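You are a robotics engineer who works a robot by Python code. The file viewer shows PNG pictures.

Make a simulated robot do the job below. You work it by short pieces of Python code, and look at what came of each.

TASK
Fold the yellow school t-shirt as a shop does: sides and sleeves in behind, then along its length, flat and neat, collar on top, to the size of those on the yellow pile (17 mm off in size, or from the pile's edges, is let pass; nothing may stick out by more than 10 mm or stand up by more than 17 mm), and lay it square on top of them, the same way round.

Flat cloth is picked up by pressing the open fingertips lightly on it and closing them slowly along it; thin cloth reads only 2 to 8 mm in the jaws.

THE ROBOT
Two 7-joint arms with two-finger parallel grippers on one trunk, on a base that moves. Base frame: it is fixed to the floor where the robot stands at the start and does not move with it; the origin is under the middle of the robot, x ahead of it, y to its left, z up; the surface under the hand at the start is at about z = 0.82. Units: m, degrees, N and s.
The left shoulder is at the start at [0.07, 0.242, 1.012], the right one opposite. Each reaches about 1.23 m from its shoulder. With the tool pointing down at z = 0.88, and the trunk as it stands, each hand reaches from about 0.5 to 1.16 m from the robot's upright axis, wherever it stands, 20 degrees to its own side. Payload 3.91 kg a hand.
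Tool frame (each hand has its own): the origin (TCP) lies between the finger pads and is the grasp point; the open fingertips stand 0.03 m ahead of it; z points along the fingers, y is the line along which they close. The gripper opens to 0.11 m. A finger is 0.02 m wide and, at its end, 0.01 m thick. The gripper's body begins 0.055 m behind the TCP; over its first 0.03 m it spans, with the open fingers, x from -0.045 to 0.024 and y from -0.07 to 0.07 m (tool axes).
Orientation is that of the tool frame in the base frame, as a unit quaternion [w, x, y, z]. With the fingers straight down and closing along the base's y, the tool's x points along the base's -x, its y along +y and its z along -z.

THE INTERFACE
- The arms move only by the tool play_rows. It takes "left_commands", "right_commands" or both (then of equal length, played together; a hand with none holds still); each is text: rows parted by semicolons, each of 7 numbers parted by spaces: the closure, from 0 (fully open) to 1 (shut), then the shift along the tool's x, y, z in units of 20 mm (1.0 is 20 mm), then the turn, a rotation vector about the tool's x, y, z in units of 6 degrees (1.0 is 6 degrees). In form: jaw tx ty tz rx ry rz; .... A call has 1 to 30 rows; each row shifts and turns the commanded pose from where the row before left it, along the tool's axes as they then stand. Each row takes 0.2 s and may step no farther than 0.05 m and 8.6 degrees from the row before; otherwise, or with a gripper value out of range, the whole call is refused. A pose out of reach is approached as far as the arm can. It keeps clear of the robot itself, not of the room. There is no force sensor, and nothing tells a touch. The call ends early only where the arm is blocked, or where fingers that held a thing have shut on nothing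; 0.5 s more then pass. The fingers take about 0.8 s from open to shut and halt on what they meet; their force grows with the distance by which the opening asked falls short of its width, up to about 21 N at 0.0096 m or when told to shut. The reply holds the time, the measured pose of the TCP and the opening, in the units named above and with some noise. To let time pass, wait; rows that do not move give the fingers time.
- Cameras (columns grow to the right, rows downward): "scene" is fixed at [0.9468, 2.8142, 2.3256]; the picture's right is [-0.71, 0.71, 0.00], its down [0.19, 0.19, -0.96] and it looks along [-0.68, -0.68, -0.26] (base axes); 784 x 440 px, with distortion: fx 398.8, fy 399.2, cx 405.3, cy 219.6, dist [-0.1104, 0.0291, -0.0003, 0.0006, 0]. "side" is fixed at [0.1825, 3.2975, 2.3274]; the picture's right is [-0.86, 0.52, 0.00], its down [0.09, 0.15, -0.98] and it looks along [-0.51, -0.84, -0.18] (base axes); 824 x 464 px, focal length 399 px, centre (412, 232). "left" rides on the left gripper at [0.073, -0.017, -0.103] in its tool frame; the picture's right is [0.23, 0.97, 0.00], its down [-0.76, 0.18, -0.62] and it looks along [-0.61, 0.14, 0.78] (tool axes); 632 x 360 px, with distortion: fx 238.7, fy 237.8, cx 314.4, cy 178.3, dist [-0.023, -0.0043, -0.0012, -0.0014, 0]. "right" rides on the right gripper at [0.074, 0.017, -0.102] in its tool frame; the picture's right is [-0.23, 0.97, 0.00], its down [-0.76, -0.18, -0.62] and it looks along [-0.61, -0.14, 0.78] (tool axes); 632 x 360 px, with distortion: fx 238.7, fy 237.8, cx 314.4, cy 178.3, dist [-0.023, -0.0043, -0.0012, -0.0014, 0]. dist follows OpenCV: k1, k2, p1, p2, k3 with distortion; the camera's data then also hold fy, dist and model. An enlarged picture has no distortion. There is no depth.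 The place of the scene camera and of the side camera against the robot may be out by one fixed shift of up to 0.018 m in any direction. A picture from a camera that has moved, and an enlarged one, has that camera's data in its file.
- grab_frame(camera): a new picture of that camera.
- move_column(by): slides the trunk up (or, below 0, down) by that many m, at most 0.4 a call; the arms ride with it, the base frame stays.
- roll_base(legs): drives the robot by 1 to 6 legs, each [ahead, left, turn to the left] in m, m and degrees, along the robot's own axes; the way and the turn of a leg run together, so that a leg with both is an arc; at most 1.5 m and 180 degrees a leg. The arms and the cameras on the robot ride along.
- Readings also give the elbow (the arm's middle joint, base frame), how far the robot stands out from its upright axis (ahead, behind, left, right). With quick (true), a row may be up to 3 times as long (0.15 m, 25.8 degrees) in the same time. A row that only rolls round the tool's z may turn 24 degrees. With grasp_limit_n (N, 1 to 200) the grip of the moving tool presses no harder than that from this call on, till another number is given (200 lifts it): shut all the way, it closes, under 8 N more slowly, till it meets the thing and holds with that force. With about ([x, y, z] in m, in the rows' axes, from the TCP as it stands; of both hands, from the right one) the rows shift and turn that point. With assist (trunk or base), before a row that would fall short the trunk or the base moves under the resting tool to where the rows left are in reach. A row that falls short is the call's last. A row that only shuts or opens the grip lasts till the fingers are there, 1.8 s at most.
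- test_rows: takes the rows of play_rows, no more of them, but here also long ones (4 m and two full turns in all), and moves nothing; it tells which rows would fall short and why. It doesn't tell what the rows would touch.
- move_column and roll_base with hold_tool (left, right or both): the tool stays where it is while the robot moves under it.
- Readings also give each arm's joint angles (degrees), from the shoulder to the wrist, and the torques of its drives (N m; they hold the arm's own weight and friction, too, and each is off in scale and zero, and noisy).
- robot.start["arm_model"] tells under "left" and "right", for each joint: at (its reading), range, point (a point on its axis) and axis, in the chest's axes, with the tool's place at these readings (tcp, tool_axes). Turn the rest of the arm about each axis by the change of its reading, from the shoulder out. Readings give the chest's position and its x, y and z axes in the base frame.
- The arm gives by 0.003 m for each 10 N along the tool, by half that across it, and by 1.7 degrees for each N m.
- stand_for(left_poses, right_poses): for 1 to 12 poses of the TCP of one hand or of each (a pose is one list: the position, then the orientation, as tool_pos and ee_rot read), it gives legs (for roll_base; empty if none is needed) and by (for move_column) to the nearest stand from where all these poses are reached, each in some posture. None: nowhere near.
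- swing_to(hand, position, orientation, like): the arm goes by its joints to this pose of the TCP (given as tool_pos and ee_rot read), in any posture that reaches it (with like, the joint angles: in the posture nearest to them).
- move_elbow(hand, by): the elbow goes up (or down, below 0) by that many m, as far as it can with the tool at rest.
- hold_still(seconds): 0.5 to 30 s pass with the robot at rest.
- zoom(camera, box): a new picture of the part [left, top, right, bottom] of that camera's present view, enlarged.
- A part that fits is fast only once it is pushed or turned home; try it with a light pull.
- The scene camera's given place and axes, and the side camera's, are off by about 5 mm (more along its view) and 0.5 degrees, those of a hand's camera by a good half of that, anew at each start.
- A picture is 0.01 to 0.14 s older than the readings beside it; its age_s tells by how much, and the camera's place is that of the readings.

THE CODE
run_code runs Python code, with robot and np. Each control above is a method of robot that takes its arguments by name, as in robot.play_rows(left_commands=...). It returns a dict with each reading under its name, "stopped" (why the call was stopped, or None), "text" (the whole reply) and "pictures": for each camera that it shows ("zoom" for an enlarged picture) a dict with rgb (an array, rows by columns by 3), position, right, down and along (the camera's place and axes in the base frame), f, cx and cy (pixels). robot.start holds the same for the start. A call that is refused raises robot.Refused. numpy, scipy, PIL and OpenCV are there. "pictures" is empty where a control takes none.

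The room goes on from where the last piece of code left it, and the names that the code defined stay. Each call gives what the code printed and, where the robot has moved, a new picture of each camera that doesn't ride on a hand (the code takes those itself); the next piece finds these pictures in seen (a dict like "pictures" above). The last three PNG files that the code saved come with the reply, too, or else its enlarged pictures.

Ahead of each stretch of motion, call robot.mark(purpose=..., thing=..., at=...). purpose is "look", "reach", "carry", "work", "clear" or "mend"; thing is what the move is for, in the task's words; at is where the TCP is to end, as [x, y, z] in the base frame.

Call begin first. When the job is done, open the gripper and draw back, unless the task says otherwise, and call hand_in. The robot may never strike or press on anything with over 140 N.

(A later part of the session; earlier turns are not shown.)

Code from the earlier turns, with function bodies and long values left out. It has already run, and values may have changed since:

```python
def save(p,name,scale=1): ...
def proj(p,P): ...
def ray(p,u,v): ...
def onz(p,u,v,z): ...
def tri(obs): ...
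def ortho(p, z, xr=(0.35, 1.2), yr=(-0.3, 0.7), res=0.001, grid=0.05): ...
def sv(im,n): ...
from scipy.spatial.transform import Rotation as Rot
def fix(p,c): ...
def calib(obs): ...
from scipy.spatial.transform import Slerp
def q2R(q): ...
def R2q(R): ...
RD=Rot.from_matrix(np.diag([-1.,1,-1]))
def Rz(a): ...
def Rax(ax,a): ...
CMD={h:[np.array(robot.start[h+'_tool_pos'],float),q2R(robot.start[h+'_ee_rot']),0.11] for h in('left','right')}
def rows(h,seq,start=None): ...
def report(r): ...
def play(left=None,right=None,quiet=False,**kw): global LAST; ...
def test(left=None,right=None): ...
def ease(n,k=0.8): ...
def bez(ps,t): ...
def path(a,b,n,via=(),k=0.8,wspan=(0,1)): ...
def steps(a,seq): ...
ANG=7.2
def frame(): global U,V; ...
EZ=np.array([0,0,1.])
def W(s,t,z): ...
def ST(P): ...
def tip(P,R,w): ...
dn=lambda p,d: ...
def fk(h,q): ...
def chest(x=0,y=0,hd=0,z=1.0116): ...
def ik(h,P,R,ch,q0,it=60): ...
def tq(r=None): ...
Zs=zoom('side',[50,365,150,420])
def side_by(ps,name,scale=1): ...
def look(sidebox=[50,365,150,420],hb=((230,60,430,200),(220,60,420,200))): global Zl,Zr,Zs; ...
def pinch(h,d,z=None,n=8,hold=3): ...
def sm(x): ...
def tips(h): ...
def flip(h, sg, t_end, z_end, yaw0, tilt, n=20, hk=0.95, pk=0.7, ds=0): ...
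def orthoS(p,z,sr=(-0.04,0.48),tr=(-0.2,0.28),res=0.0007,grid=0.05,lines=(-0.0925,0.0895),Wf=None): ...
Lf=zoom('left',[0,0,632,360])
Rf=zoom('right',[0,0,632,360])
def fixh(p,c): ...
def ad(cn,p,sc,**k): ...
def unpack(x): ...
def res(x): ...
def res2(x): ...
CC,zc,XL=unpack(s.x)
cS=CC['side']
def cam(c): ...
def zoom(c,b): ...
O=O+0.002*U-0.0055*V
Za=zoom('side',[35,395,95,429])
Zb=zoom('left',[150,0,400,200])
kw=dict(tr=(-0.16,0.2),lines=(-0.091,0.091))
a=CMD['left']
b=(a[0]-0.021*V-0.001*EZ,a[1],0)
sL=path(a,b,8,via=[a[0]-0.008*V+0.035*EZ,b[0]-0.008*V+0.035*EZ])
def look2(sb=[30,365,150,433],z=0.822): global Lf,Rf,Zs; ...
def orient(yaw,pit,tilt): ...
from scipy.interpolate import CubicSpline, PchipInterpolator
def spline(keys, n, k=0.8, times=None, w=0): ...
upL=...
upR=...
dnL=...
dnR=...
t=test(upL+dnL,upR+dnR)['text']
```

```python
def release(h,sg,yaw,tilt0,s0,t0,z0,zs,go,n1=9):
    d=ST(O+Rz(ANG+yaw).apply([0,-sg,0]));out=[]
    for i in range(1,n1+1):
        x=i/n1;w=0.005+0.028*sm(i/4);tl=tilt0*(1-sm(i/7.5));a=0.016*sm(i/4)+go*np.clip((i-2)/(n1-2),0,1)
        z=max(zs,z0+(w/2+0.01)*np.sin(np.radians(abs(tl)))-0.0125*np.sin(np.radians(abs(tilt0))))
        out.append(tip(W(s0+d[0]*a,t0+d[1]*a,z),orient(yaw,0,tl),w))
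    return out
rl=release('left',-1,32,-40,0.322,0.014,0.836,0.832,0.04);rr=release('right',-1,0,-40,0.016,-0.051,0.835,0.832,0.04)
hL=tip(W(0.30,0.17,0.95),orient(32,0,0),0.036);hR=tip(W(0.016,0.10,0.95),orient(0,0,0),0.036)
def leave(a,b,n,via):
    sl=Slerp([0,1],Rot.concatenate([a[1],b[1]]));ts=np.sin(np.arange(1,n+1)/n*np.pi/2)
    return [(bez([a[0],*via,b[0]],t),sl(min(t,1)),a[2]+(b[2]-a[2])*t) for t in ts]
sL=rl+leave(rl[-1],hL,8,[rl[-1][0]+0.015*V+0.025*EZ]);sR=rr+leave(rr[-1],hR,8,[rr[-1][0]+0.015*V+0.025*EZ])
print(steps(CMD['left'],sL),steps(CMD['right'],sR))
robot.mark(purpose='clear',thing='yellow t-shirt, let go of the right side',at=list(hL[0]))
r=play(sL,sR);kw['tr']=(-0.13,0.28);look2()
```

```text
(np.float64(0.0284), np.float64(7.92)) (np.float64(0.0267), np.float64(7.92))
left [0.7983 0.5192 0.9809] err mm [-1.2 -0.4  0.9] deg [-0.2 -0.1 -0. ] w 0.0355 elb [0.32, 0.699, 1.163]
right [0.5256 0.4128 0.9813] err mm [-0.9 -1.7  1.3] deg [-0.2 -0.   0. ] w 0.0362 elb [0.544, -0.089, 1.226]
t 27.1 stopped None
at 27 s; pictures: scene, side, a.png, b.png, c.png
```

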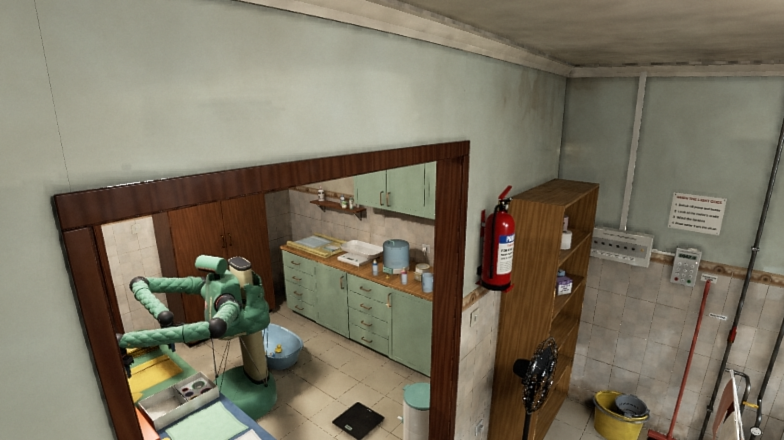

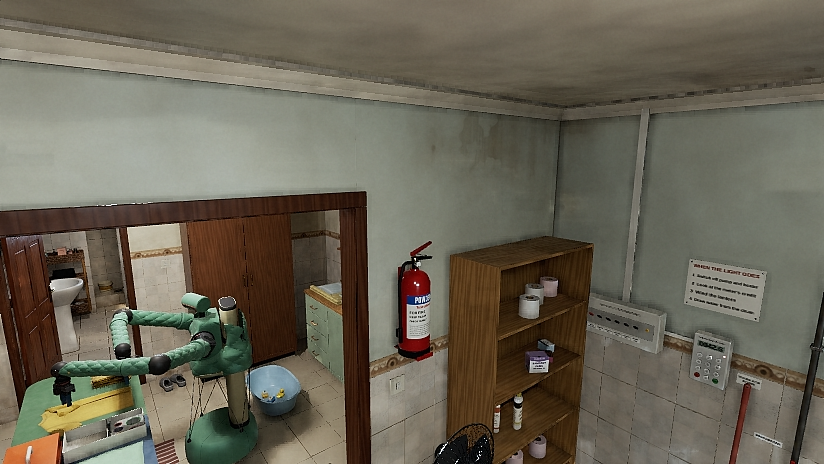

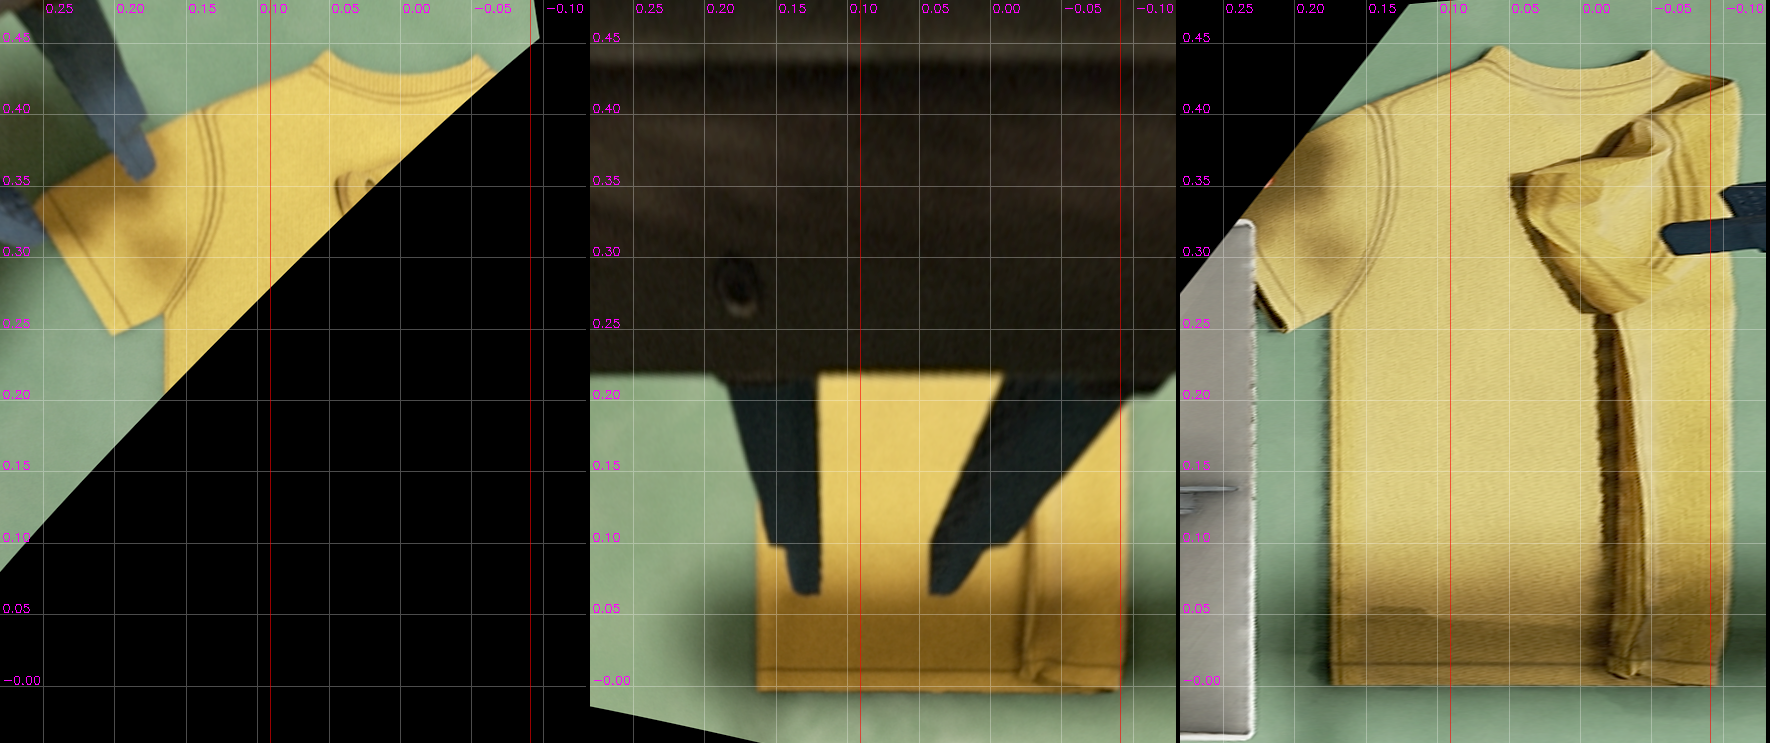

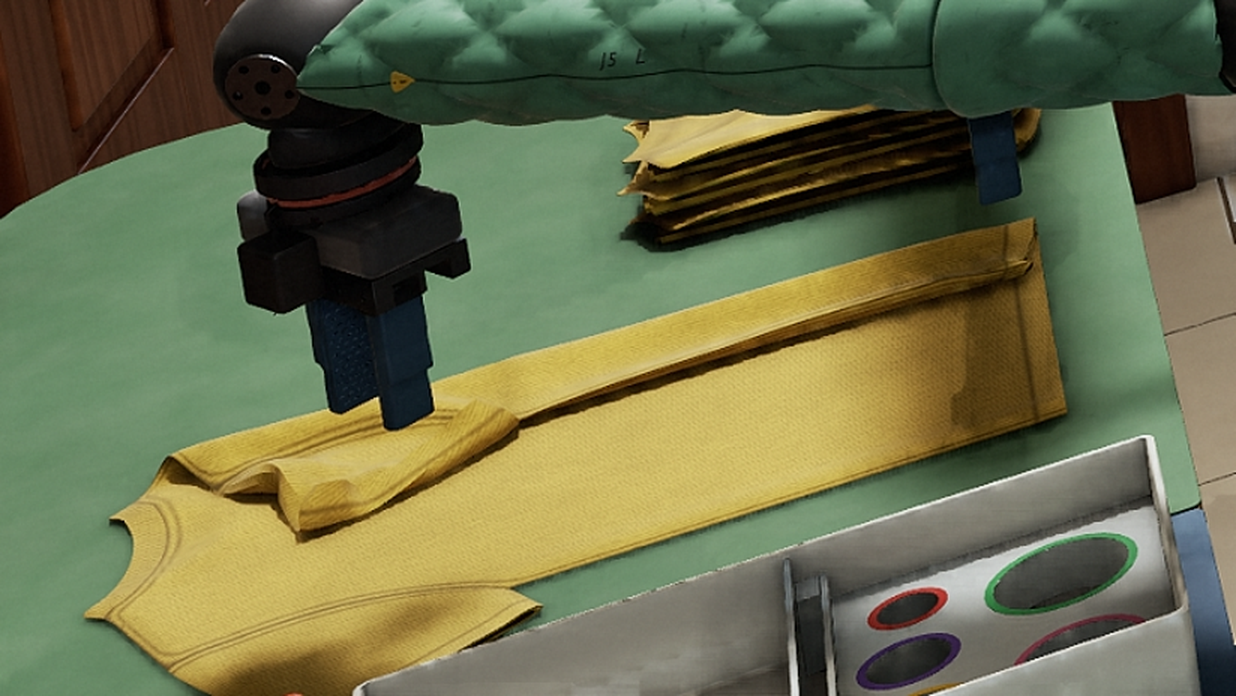

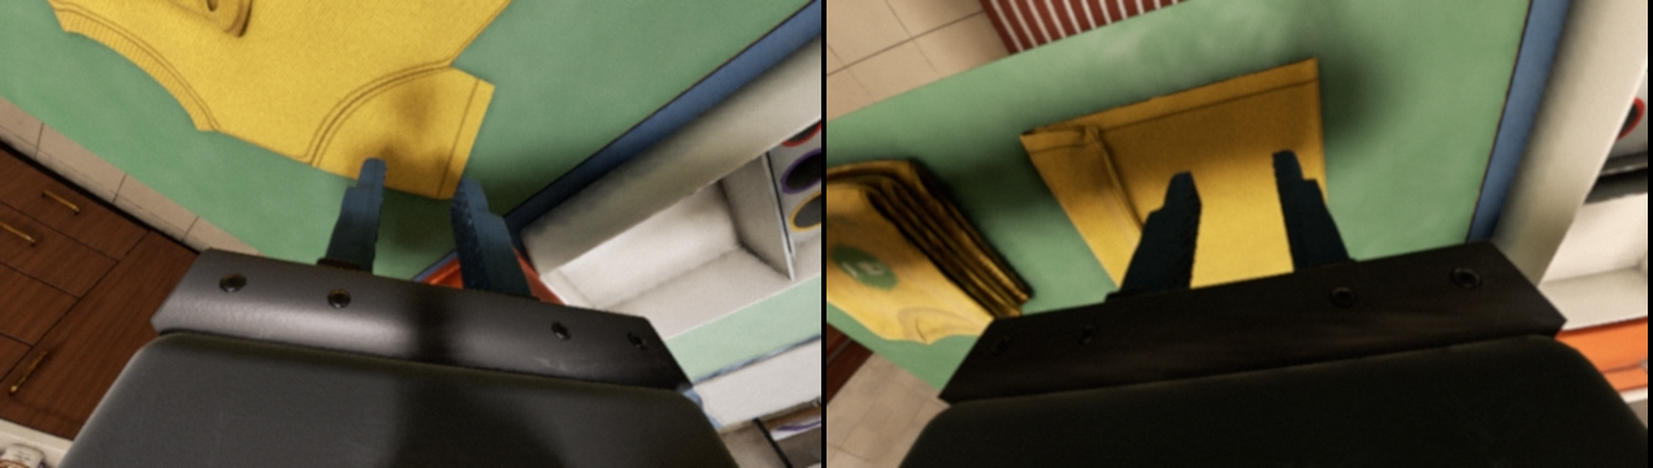

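```python
Za=zoom('side',[40,395,90,424]);Zb=zoom('right',[140,70,300,200]);Zc=zoom('scene',[120,345,185,395])
save(Za,'a.png',1.5);save(Zb,'b.png',1.5);save(Zc,'c.png',1.5)
```

```text
at 27 s; pictures: a.png, b.png, c.png
```

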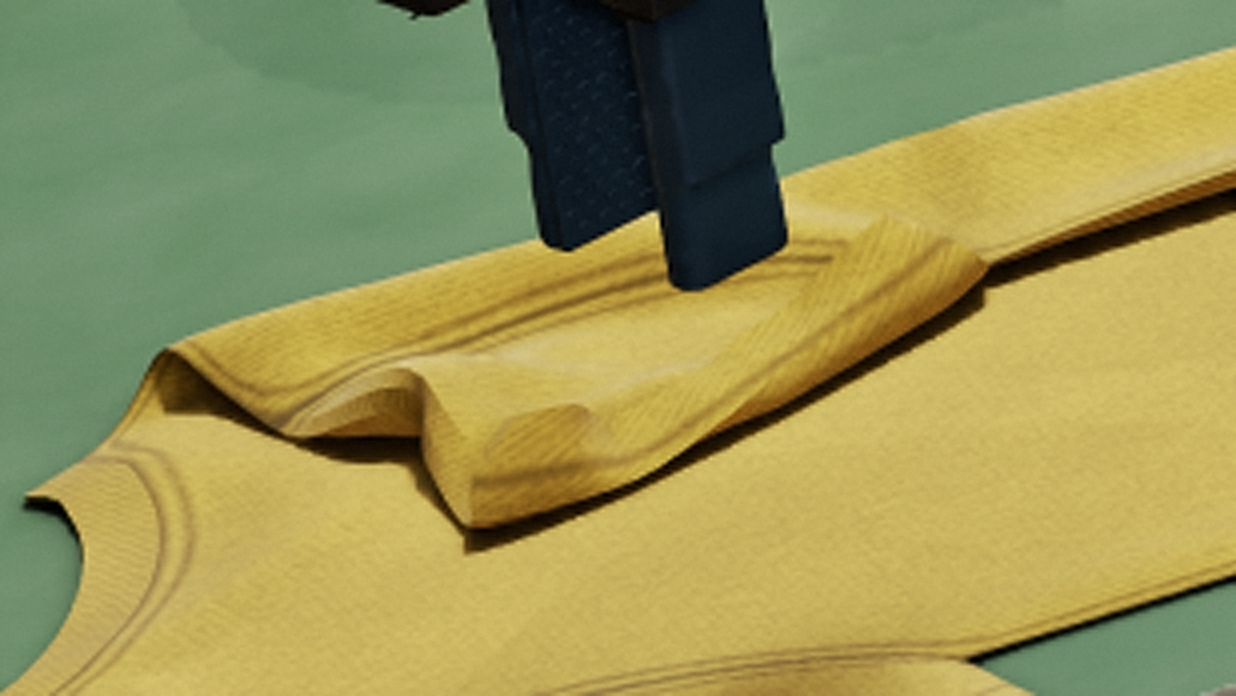

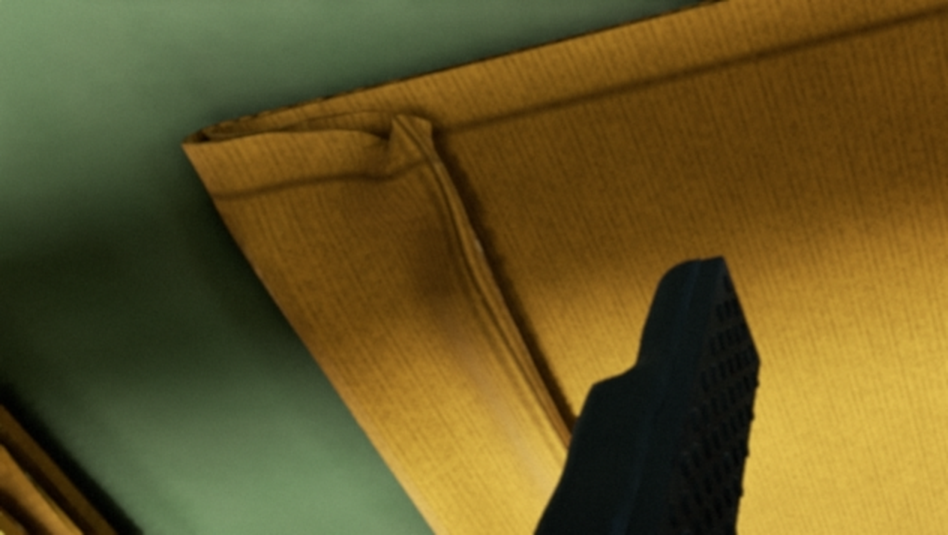

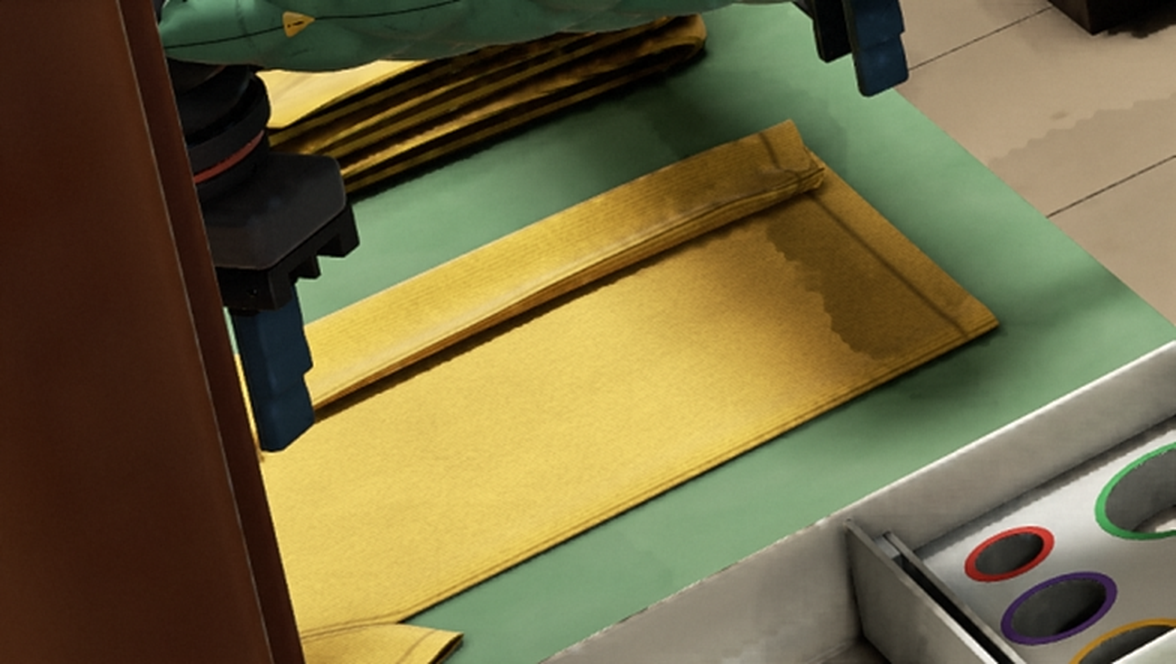

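```python
Rs=orient(-60,0,0)
a0=tip(W(0.362,-0.056,0.8275),Rs,0.05);a1=tip(W(0.284,0.078,0.8265),Rs,0.05)
s1=path(CMD['left'],a0,14,via=[W(0.34,0.0,0.98),W(0.37,-0.07,0.90)])
s2=path(a0,a1,10,k=0.5)
hL=tip(W(0.30,0.19,0.94),orient(32,0,0),0.03)
s3=path(a1,hL,14,via=[W(0.275,0.10,0.92)],k=0.5)
sL=s1+s2+s3;print(steps(CMD['left'],sL))
t=test(s1+s2+s3[3::3])['text'];print(t)
if t.startswith('every'):
    robot.mark(purpose='work',thing='yellow t-shirt, smooth the right sleeve',at=list(a1[0]))
    r=play(s1+s2+s3[:0],quiet=True)
    robot.mark(purpose='reach',thing='yellow t-shirt, left sleeve and hem corner',at=list(W(0.312,0.225,0.85)))
    r=play(s3);look2()
```

```text
(np.float64(0.0349), np.float64(9.5))
every row is in reach
Traceback (most recent call last):
  File "code29", line 12, in <module>
    r=play(s1+s2+s3[:0],quiet=True)
  File "code9", line 28, in play
    r=robot.play_rows(**a,**kw);LAST=r
Refused: row 6 steps farther than a row can; nothing moved
at 27 s; pictures: scene, side
```

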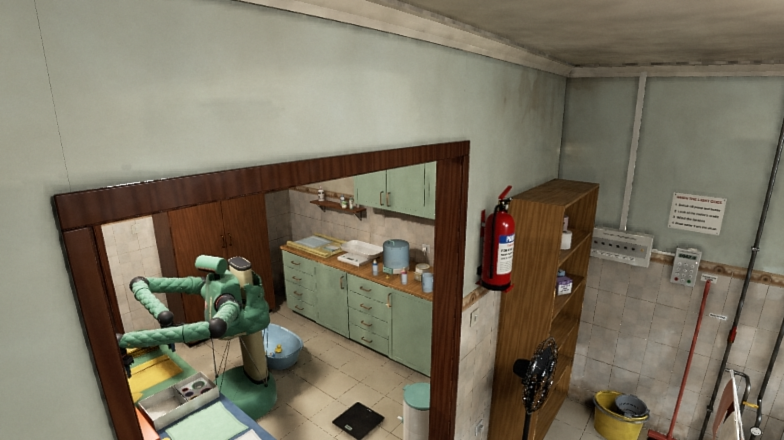

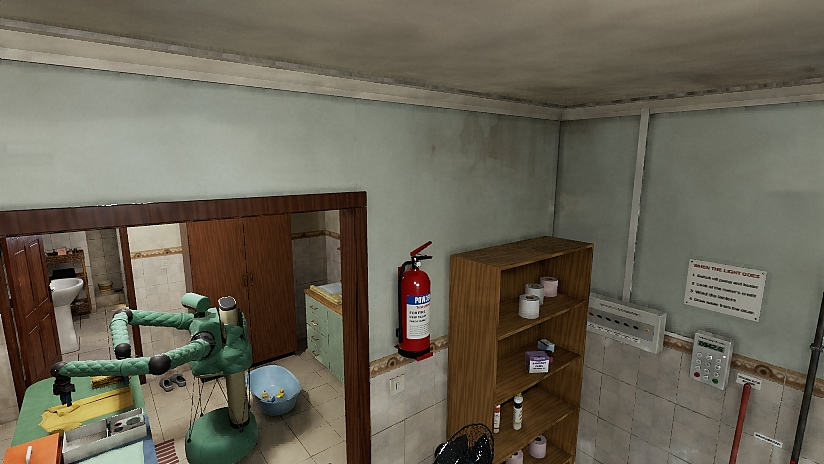

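```python
s1=path(CMD['left'],a0,16,via=[W(0.34,0.0,0.98),W(0.37,-0.07,0.90)],k=0.7)
a1=tip(W(0.276,0.092,0.8265),Rs,0.05)
s2=path(a0,a1,11,k=0.5);print(steps(CMD['left'],s1+s2))
robot.mark(purpose='work',thing='yellow t-shirt, smooth the right sleeve',at=list(a1[0]))
r=play(s1+s2);tq();look2()
```

```text
(np.float64(0.0293), np.float64(8.01))
left [0.7841 0.438  0.8579] err mm [-1.4 -1.2  1.4] deg [-0.2  0.1 -0. ] w 0.0486 elb [0.349, 0.697, 1.109]
right [0.5255 0.4129 0.981 ] err mm [-1.  -1.6  1. ] deg [-0.2 -0.   0. ] w 0.0362 elb [0.544, -0.089, 1.226]
t 32.8 stopped None
[36.6, -9.73, 13.35, -3.25, 0.8, -0.07, -0.01] [40.28, 13.26, 16.27, -5.51, 0.02, -0.09, 0.13]
at 33 s; pictures: scene, side, a.png, b.png, c.png
```

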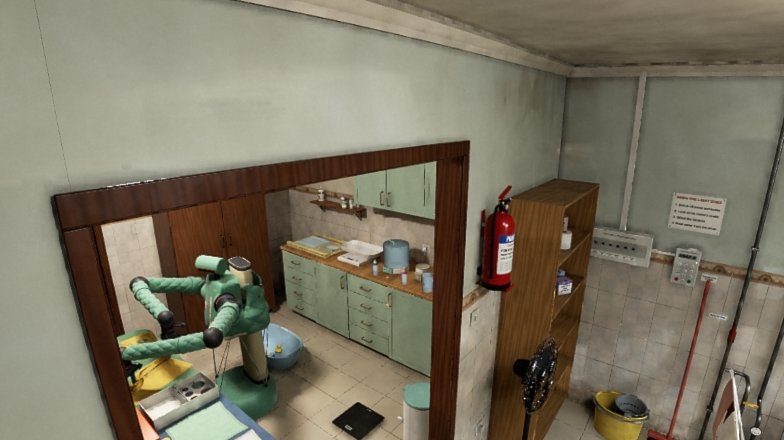

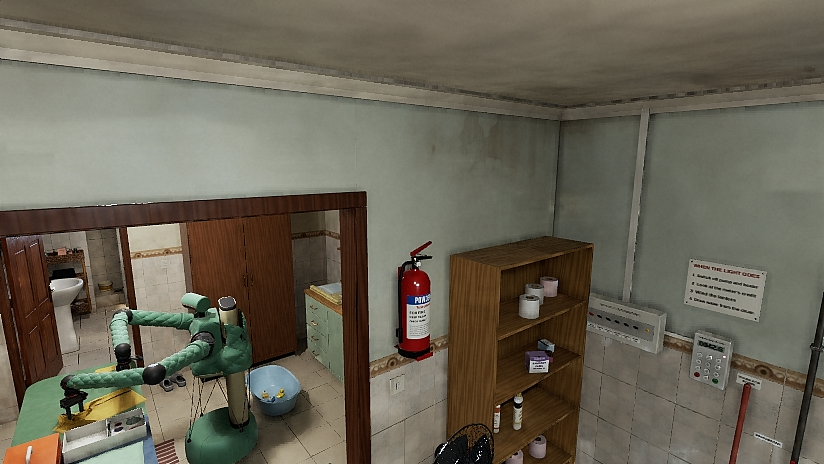

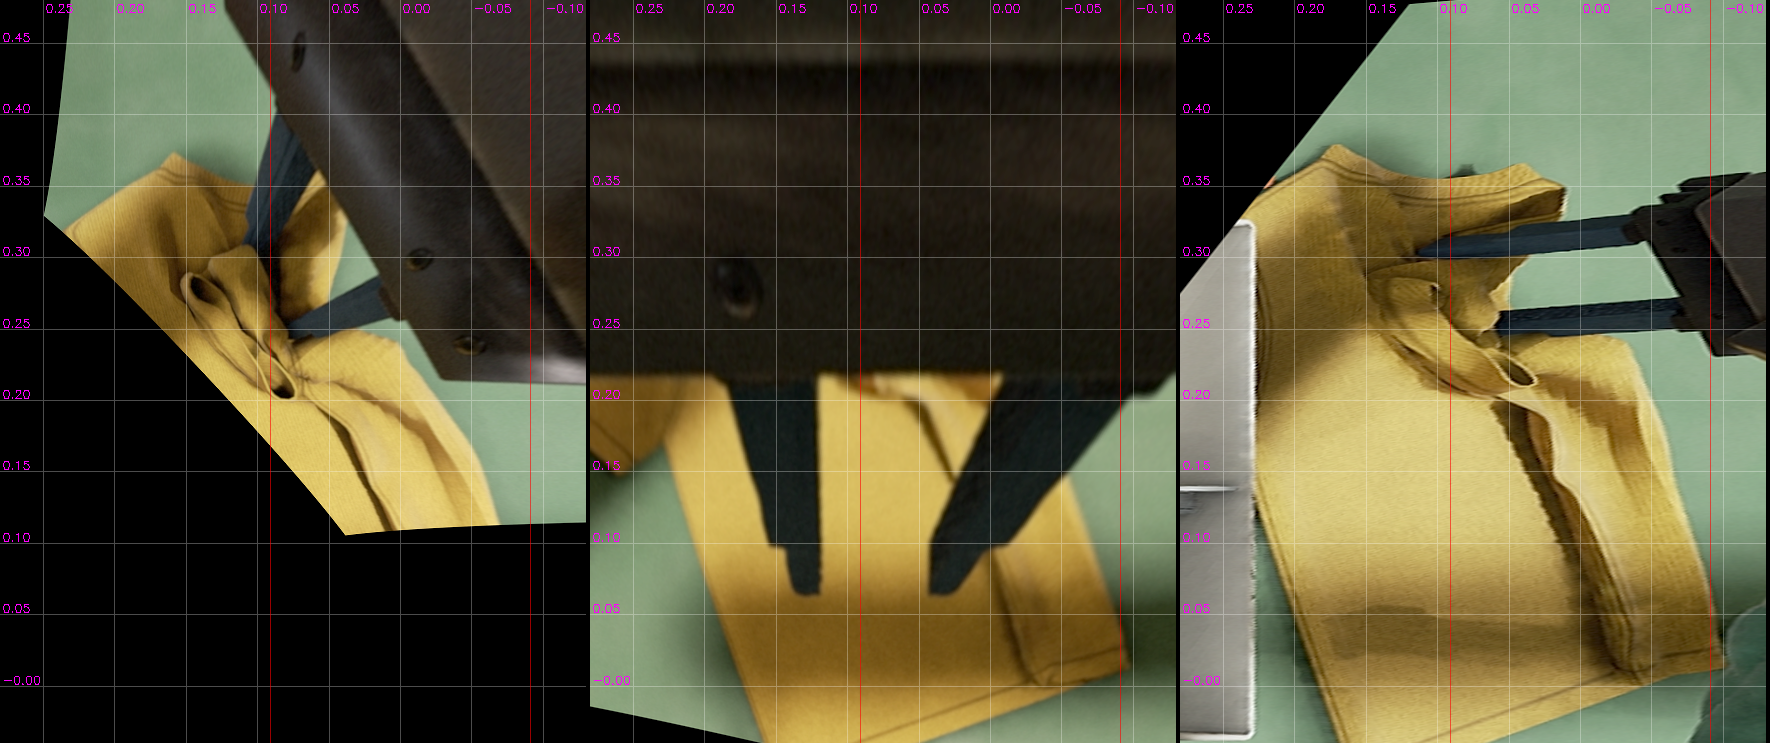

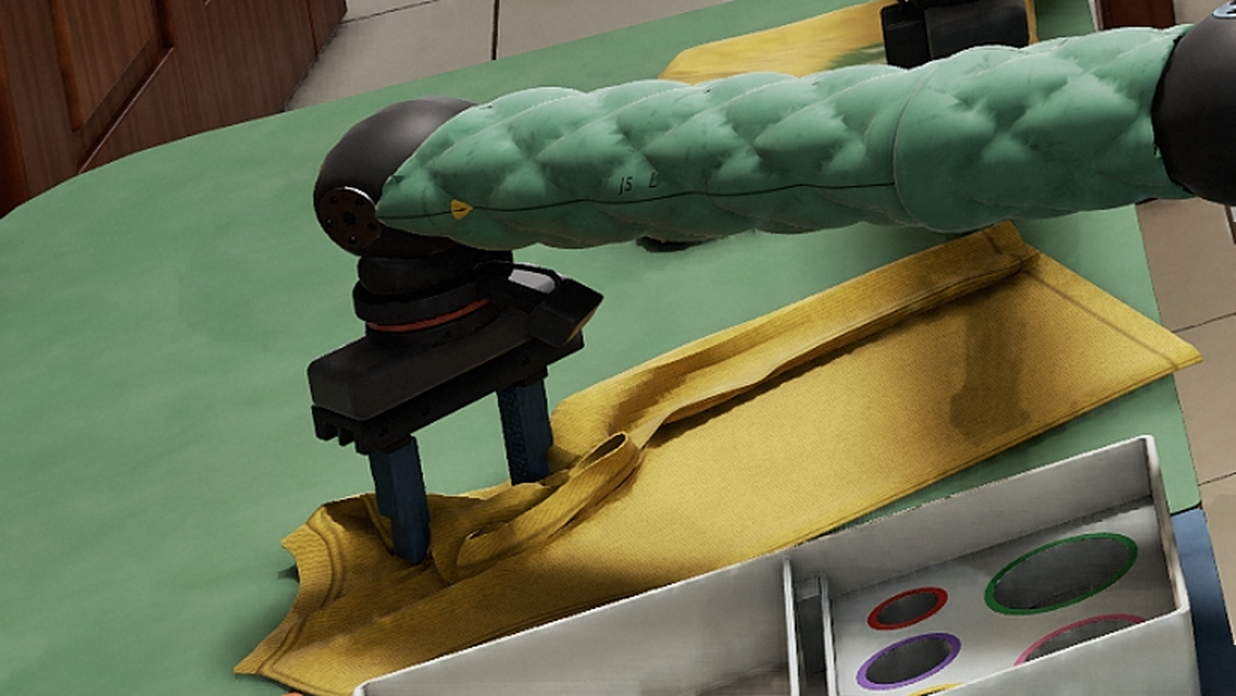

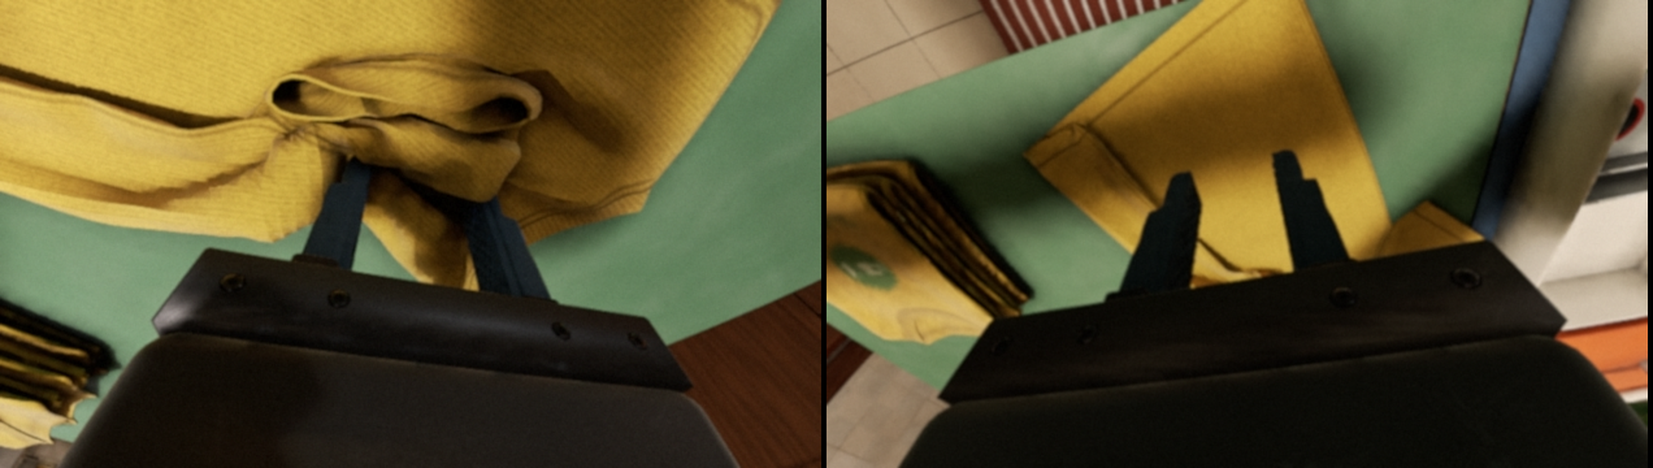

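```python
Za=zoom('side',[45,395,115,438]);Zb=zoom('left',[130,10,520,240]);Zc=zoom('scene',[120,350,185,410])
save(Za,'a.png',1.5);save(Zb,'b.png',2);save(Zc,'c.png',1.5)
```

```text
at 33 s; pictures: a.png, b.png, c.png
```

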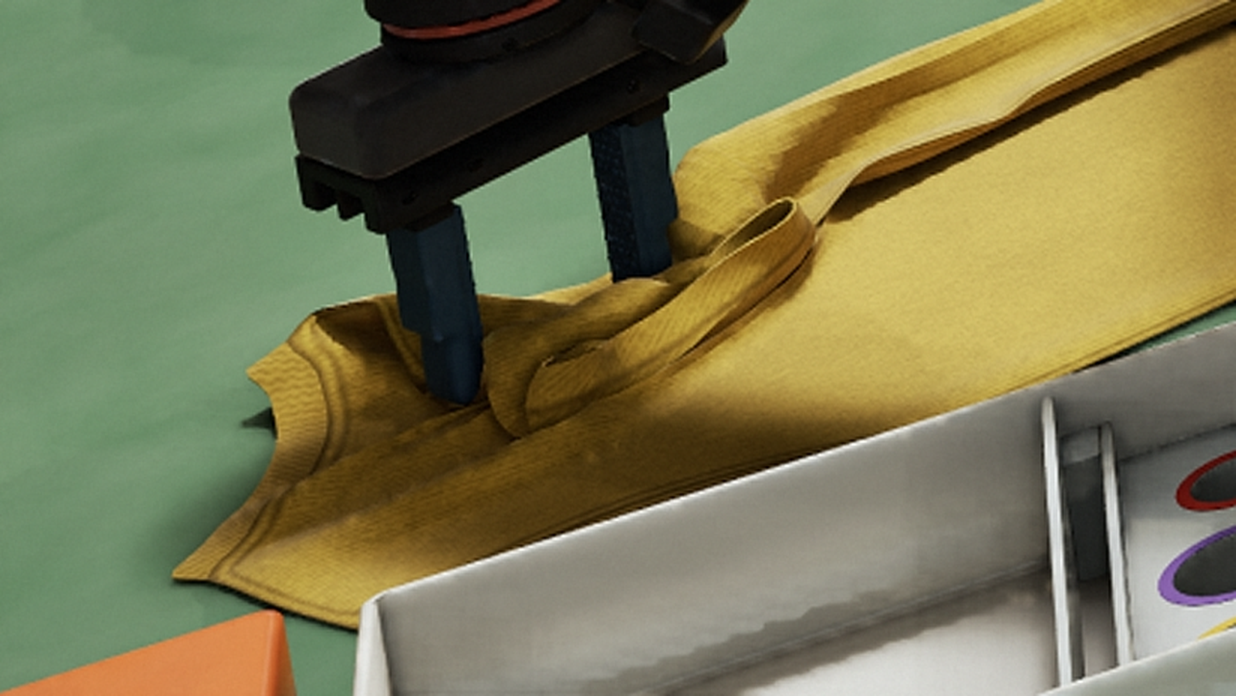

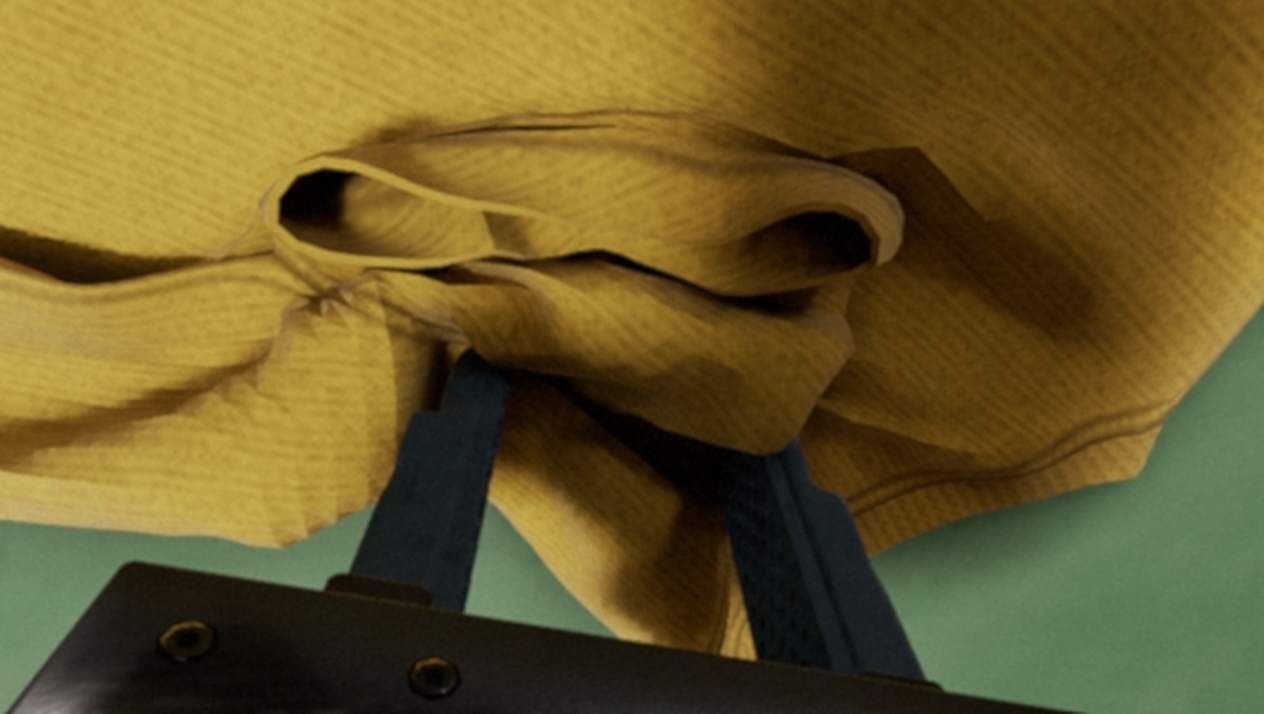

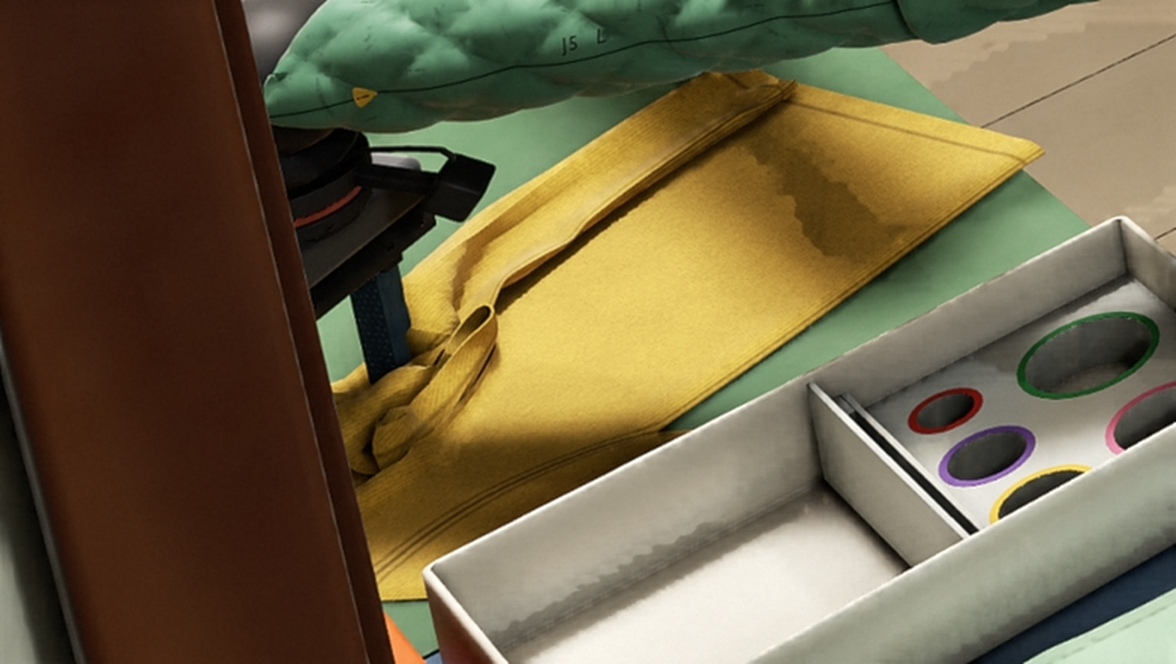

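```python
b0=tip(W(0.276,0.092,0.8245),Rs,0.05);b1=tip(W(0.366,-0.062,0.8245),Rs,0.05)
robot.mark(purpose='mend',thing='yellow t-shirt, draw it back to where it lay',at=list(b1[0]))
r=play([b0]+path(b0,b1,16,k=0.7));tq();kw['sr']=(-0.08,0.48);look2()
```

```text
left [0.8929 0.2969 0.8555] err mm [-1.2 -0.8  1. ] deg [-0.1  0.3 -0. ] w 0.0488 elb [0.477, 0.581, 1.127]
right [0.5254 0.4128 0.981 ] err mm [-1.1 -1.7  1. ] deg [-0.2 -0.   0. ] w 0.0362 elb [0.543, -0.088, 1.226]
t 36.7 stopped None
[45.38, -4.67, 13.17, -4.7, 0.51, 0.1, -0.15] [40.56, 12.28, 16.8, -5.51, 0.24, -0.22, 0.05]
at 37 s; pictures: scene, side, a.png, b.png, c.png
```

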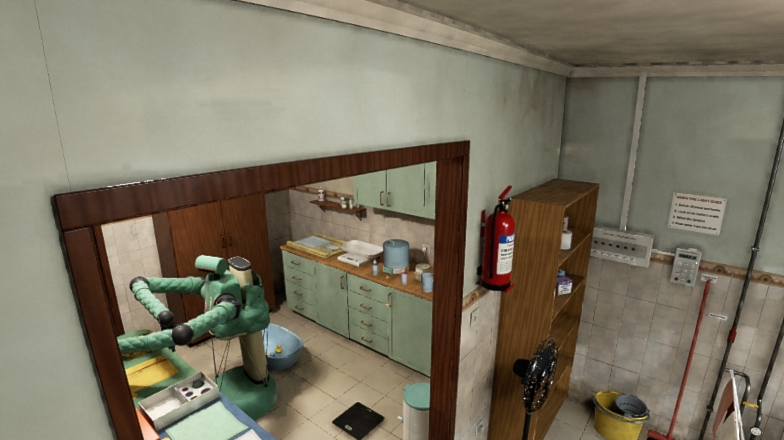

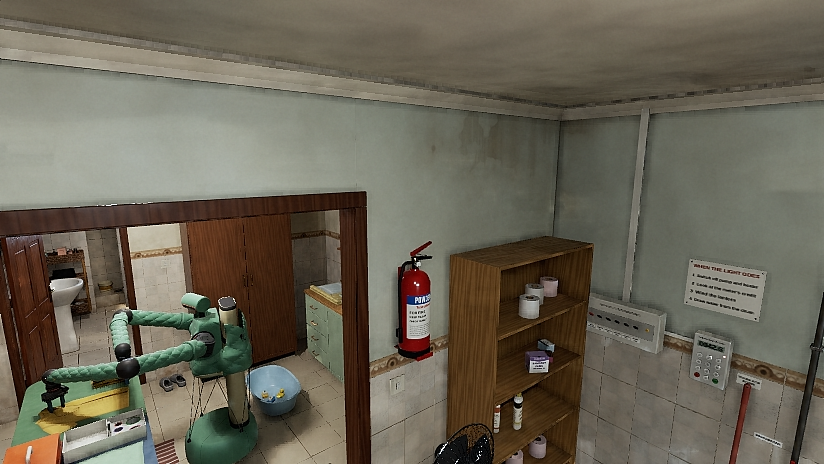

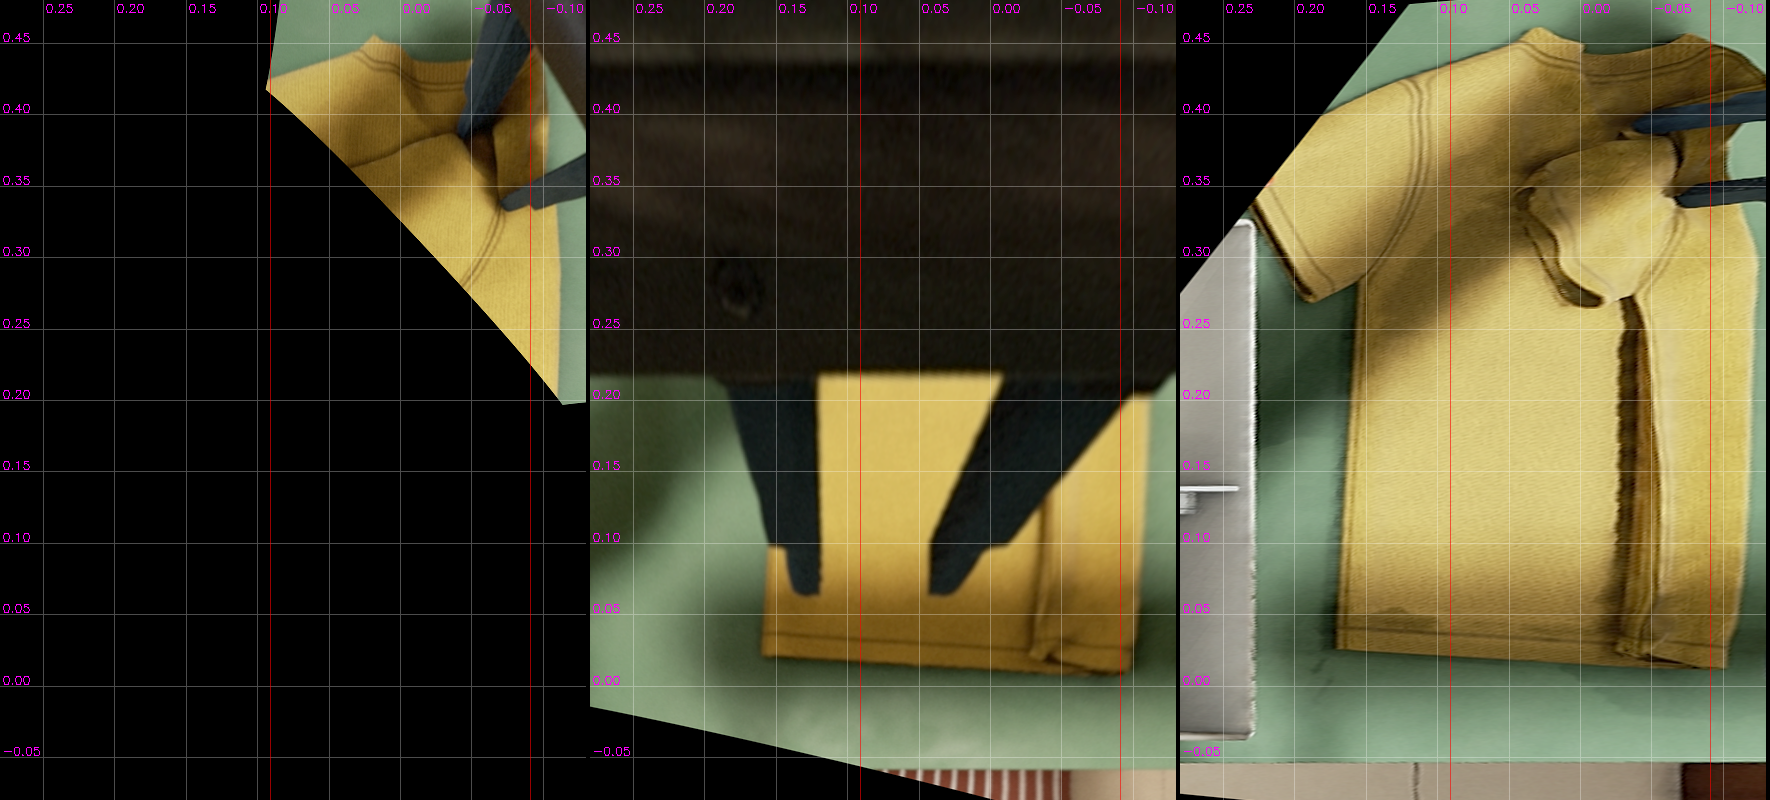

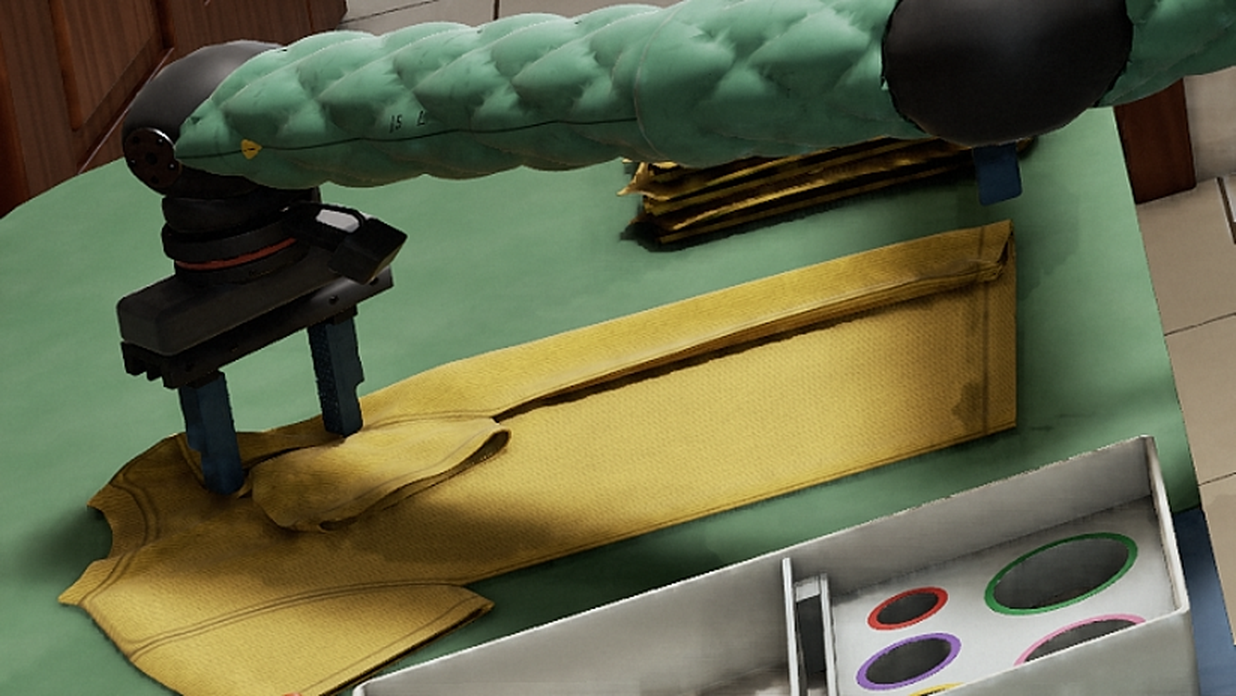

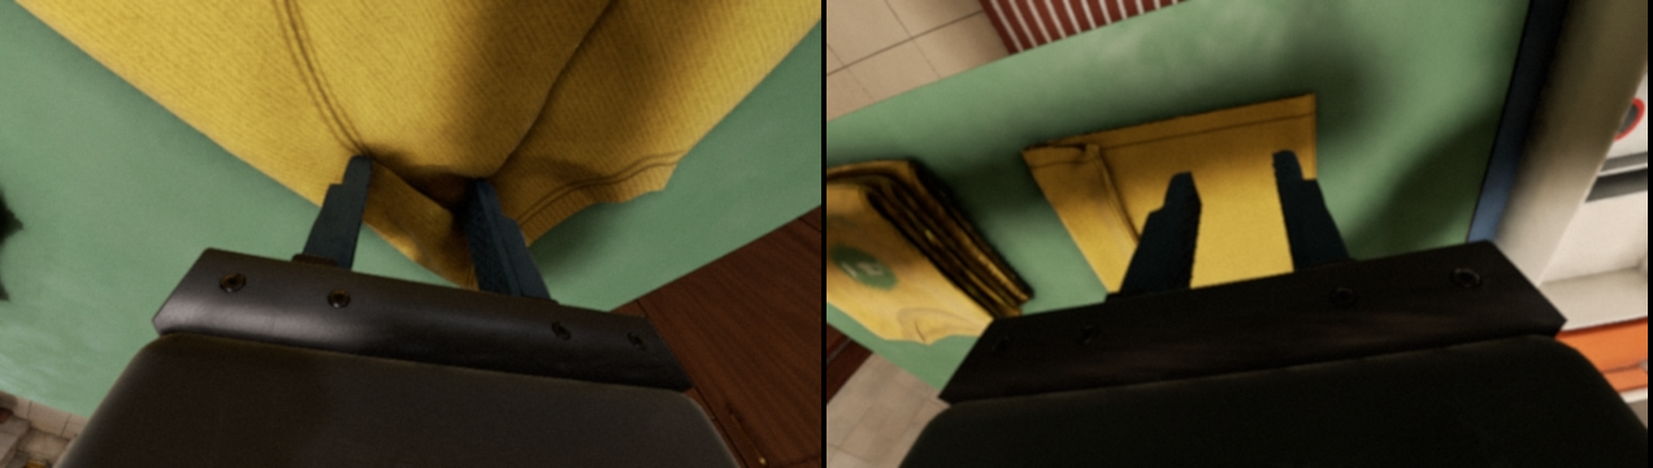

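```python
hL=tip(W(0.30,0.04,0.98),orient(-30,0,0),0.04)
robot.mark(purpose='clear',thing='yellow t-shirt',at=list(hL[0]))
r=play(path(CMD['left'],hL,11,via=[CMD['left'][0]+0.08*EZ,CMD['left'][0]+0.12*EZ]));look2([25,370,150,440])
Za=zoom('side',[32,395,92,429]);save(Za,'c.png',1.5);save(zoom('left',[150,30,520,230]),'b.png',2)
```

```text
left [0.8144 0.3895 1.0109] err mm [-1.4 -1.1  0.9] deg [-0.2 -0.2 -0. ] w 0.0396 elb [0.379, 0.654, 1.182]
right [0.5256 0.4129 0.9809] err mm [-0.9 -1.6  0.9] deg [-0.2 -0.   0. ] w 0.0362 elb [0.544, -0.088, 1.226]
t 39.4 stopped None
at 39 s; pictures: scene, side, a.png, c.png, b.png
```

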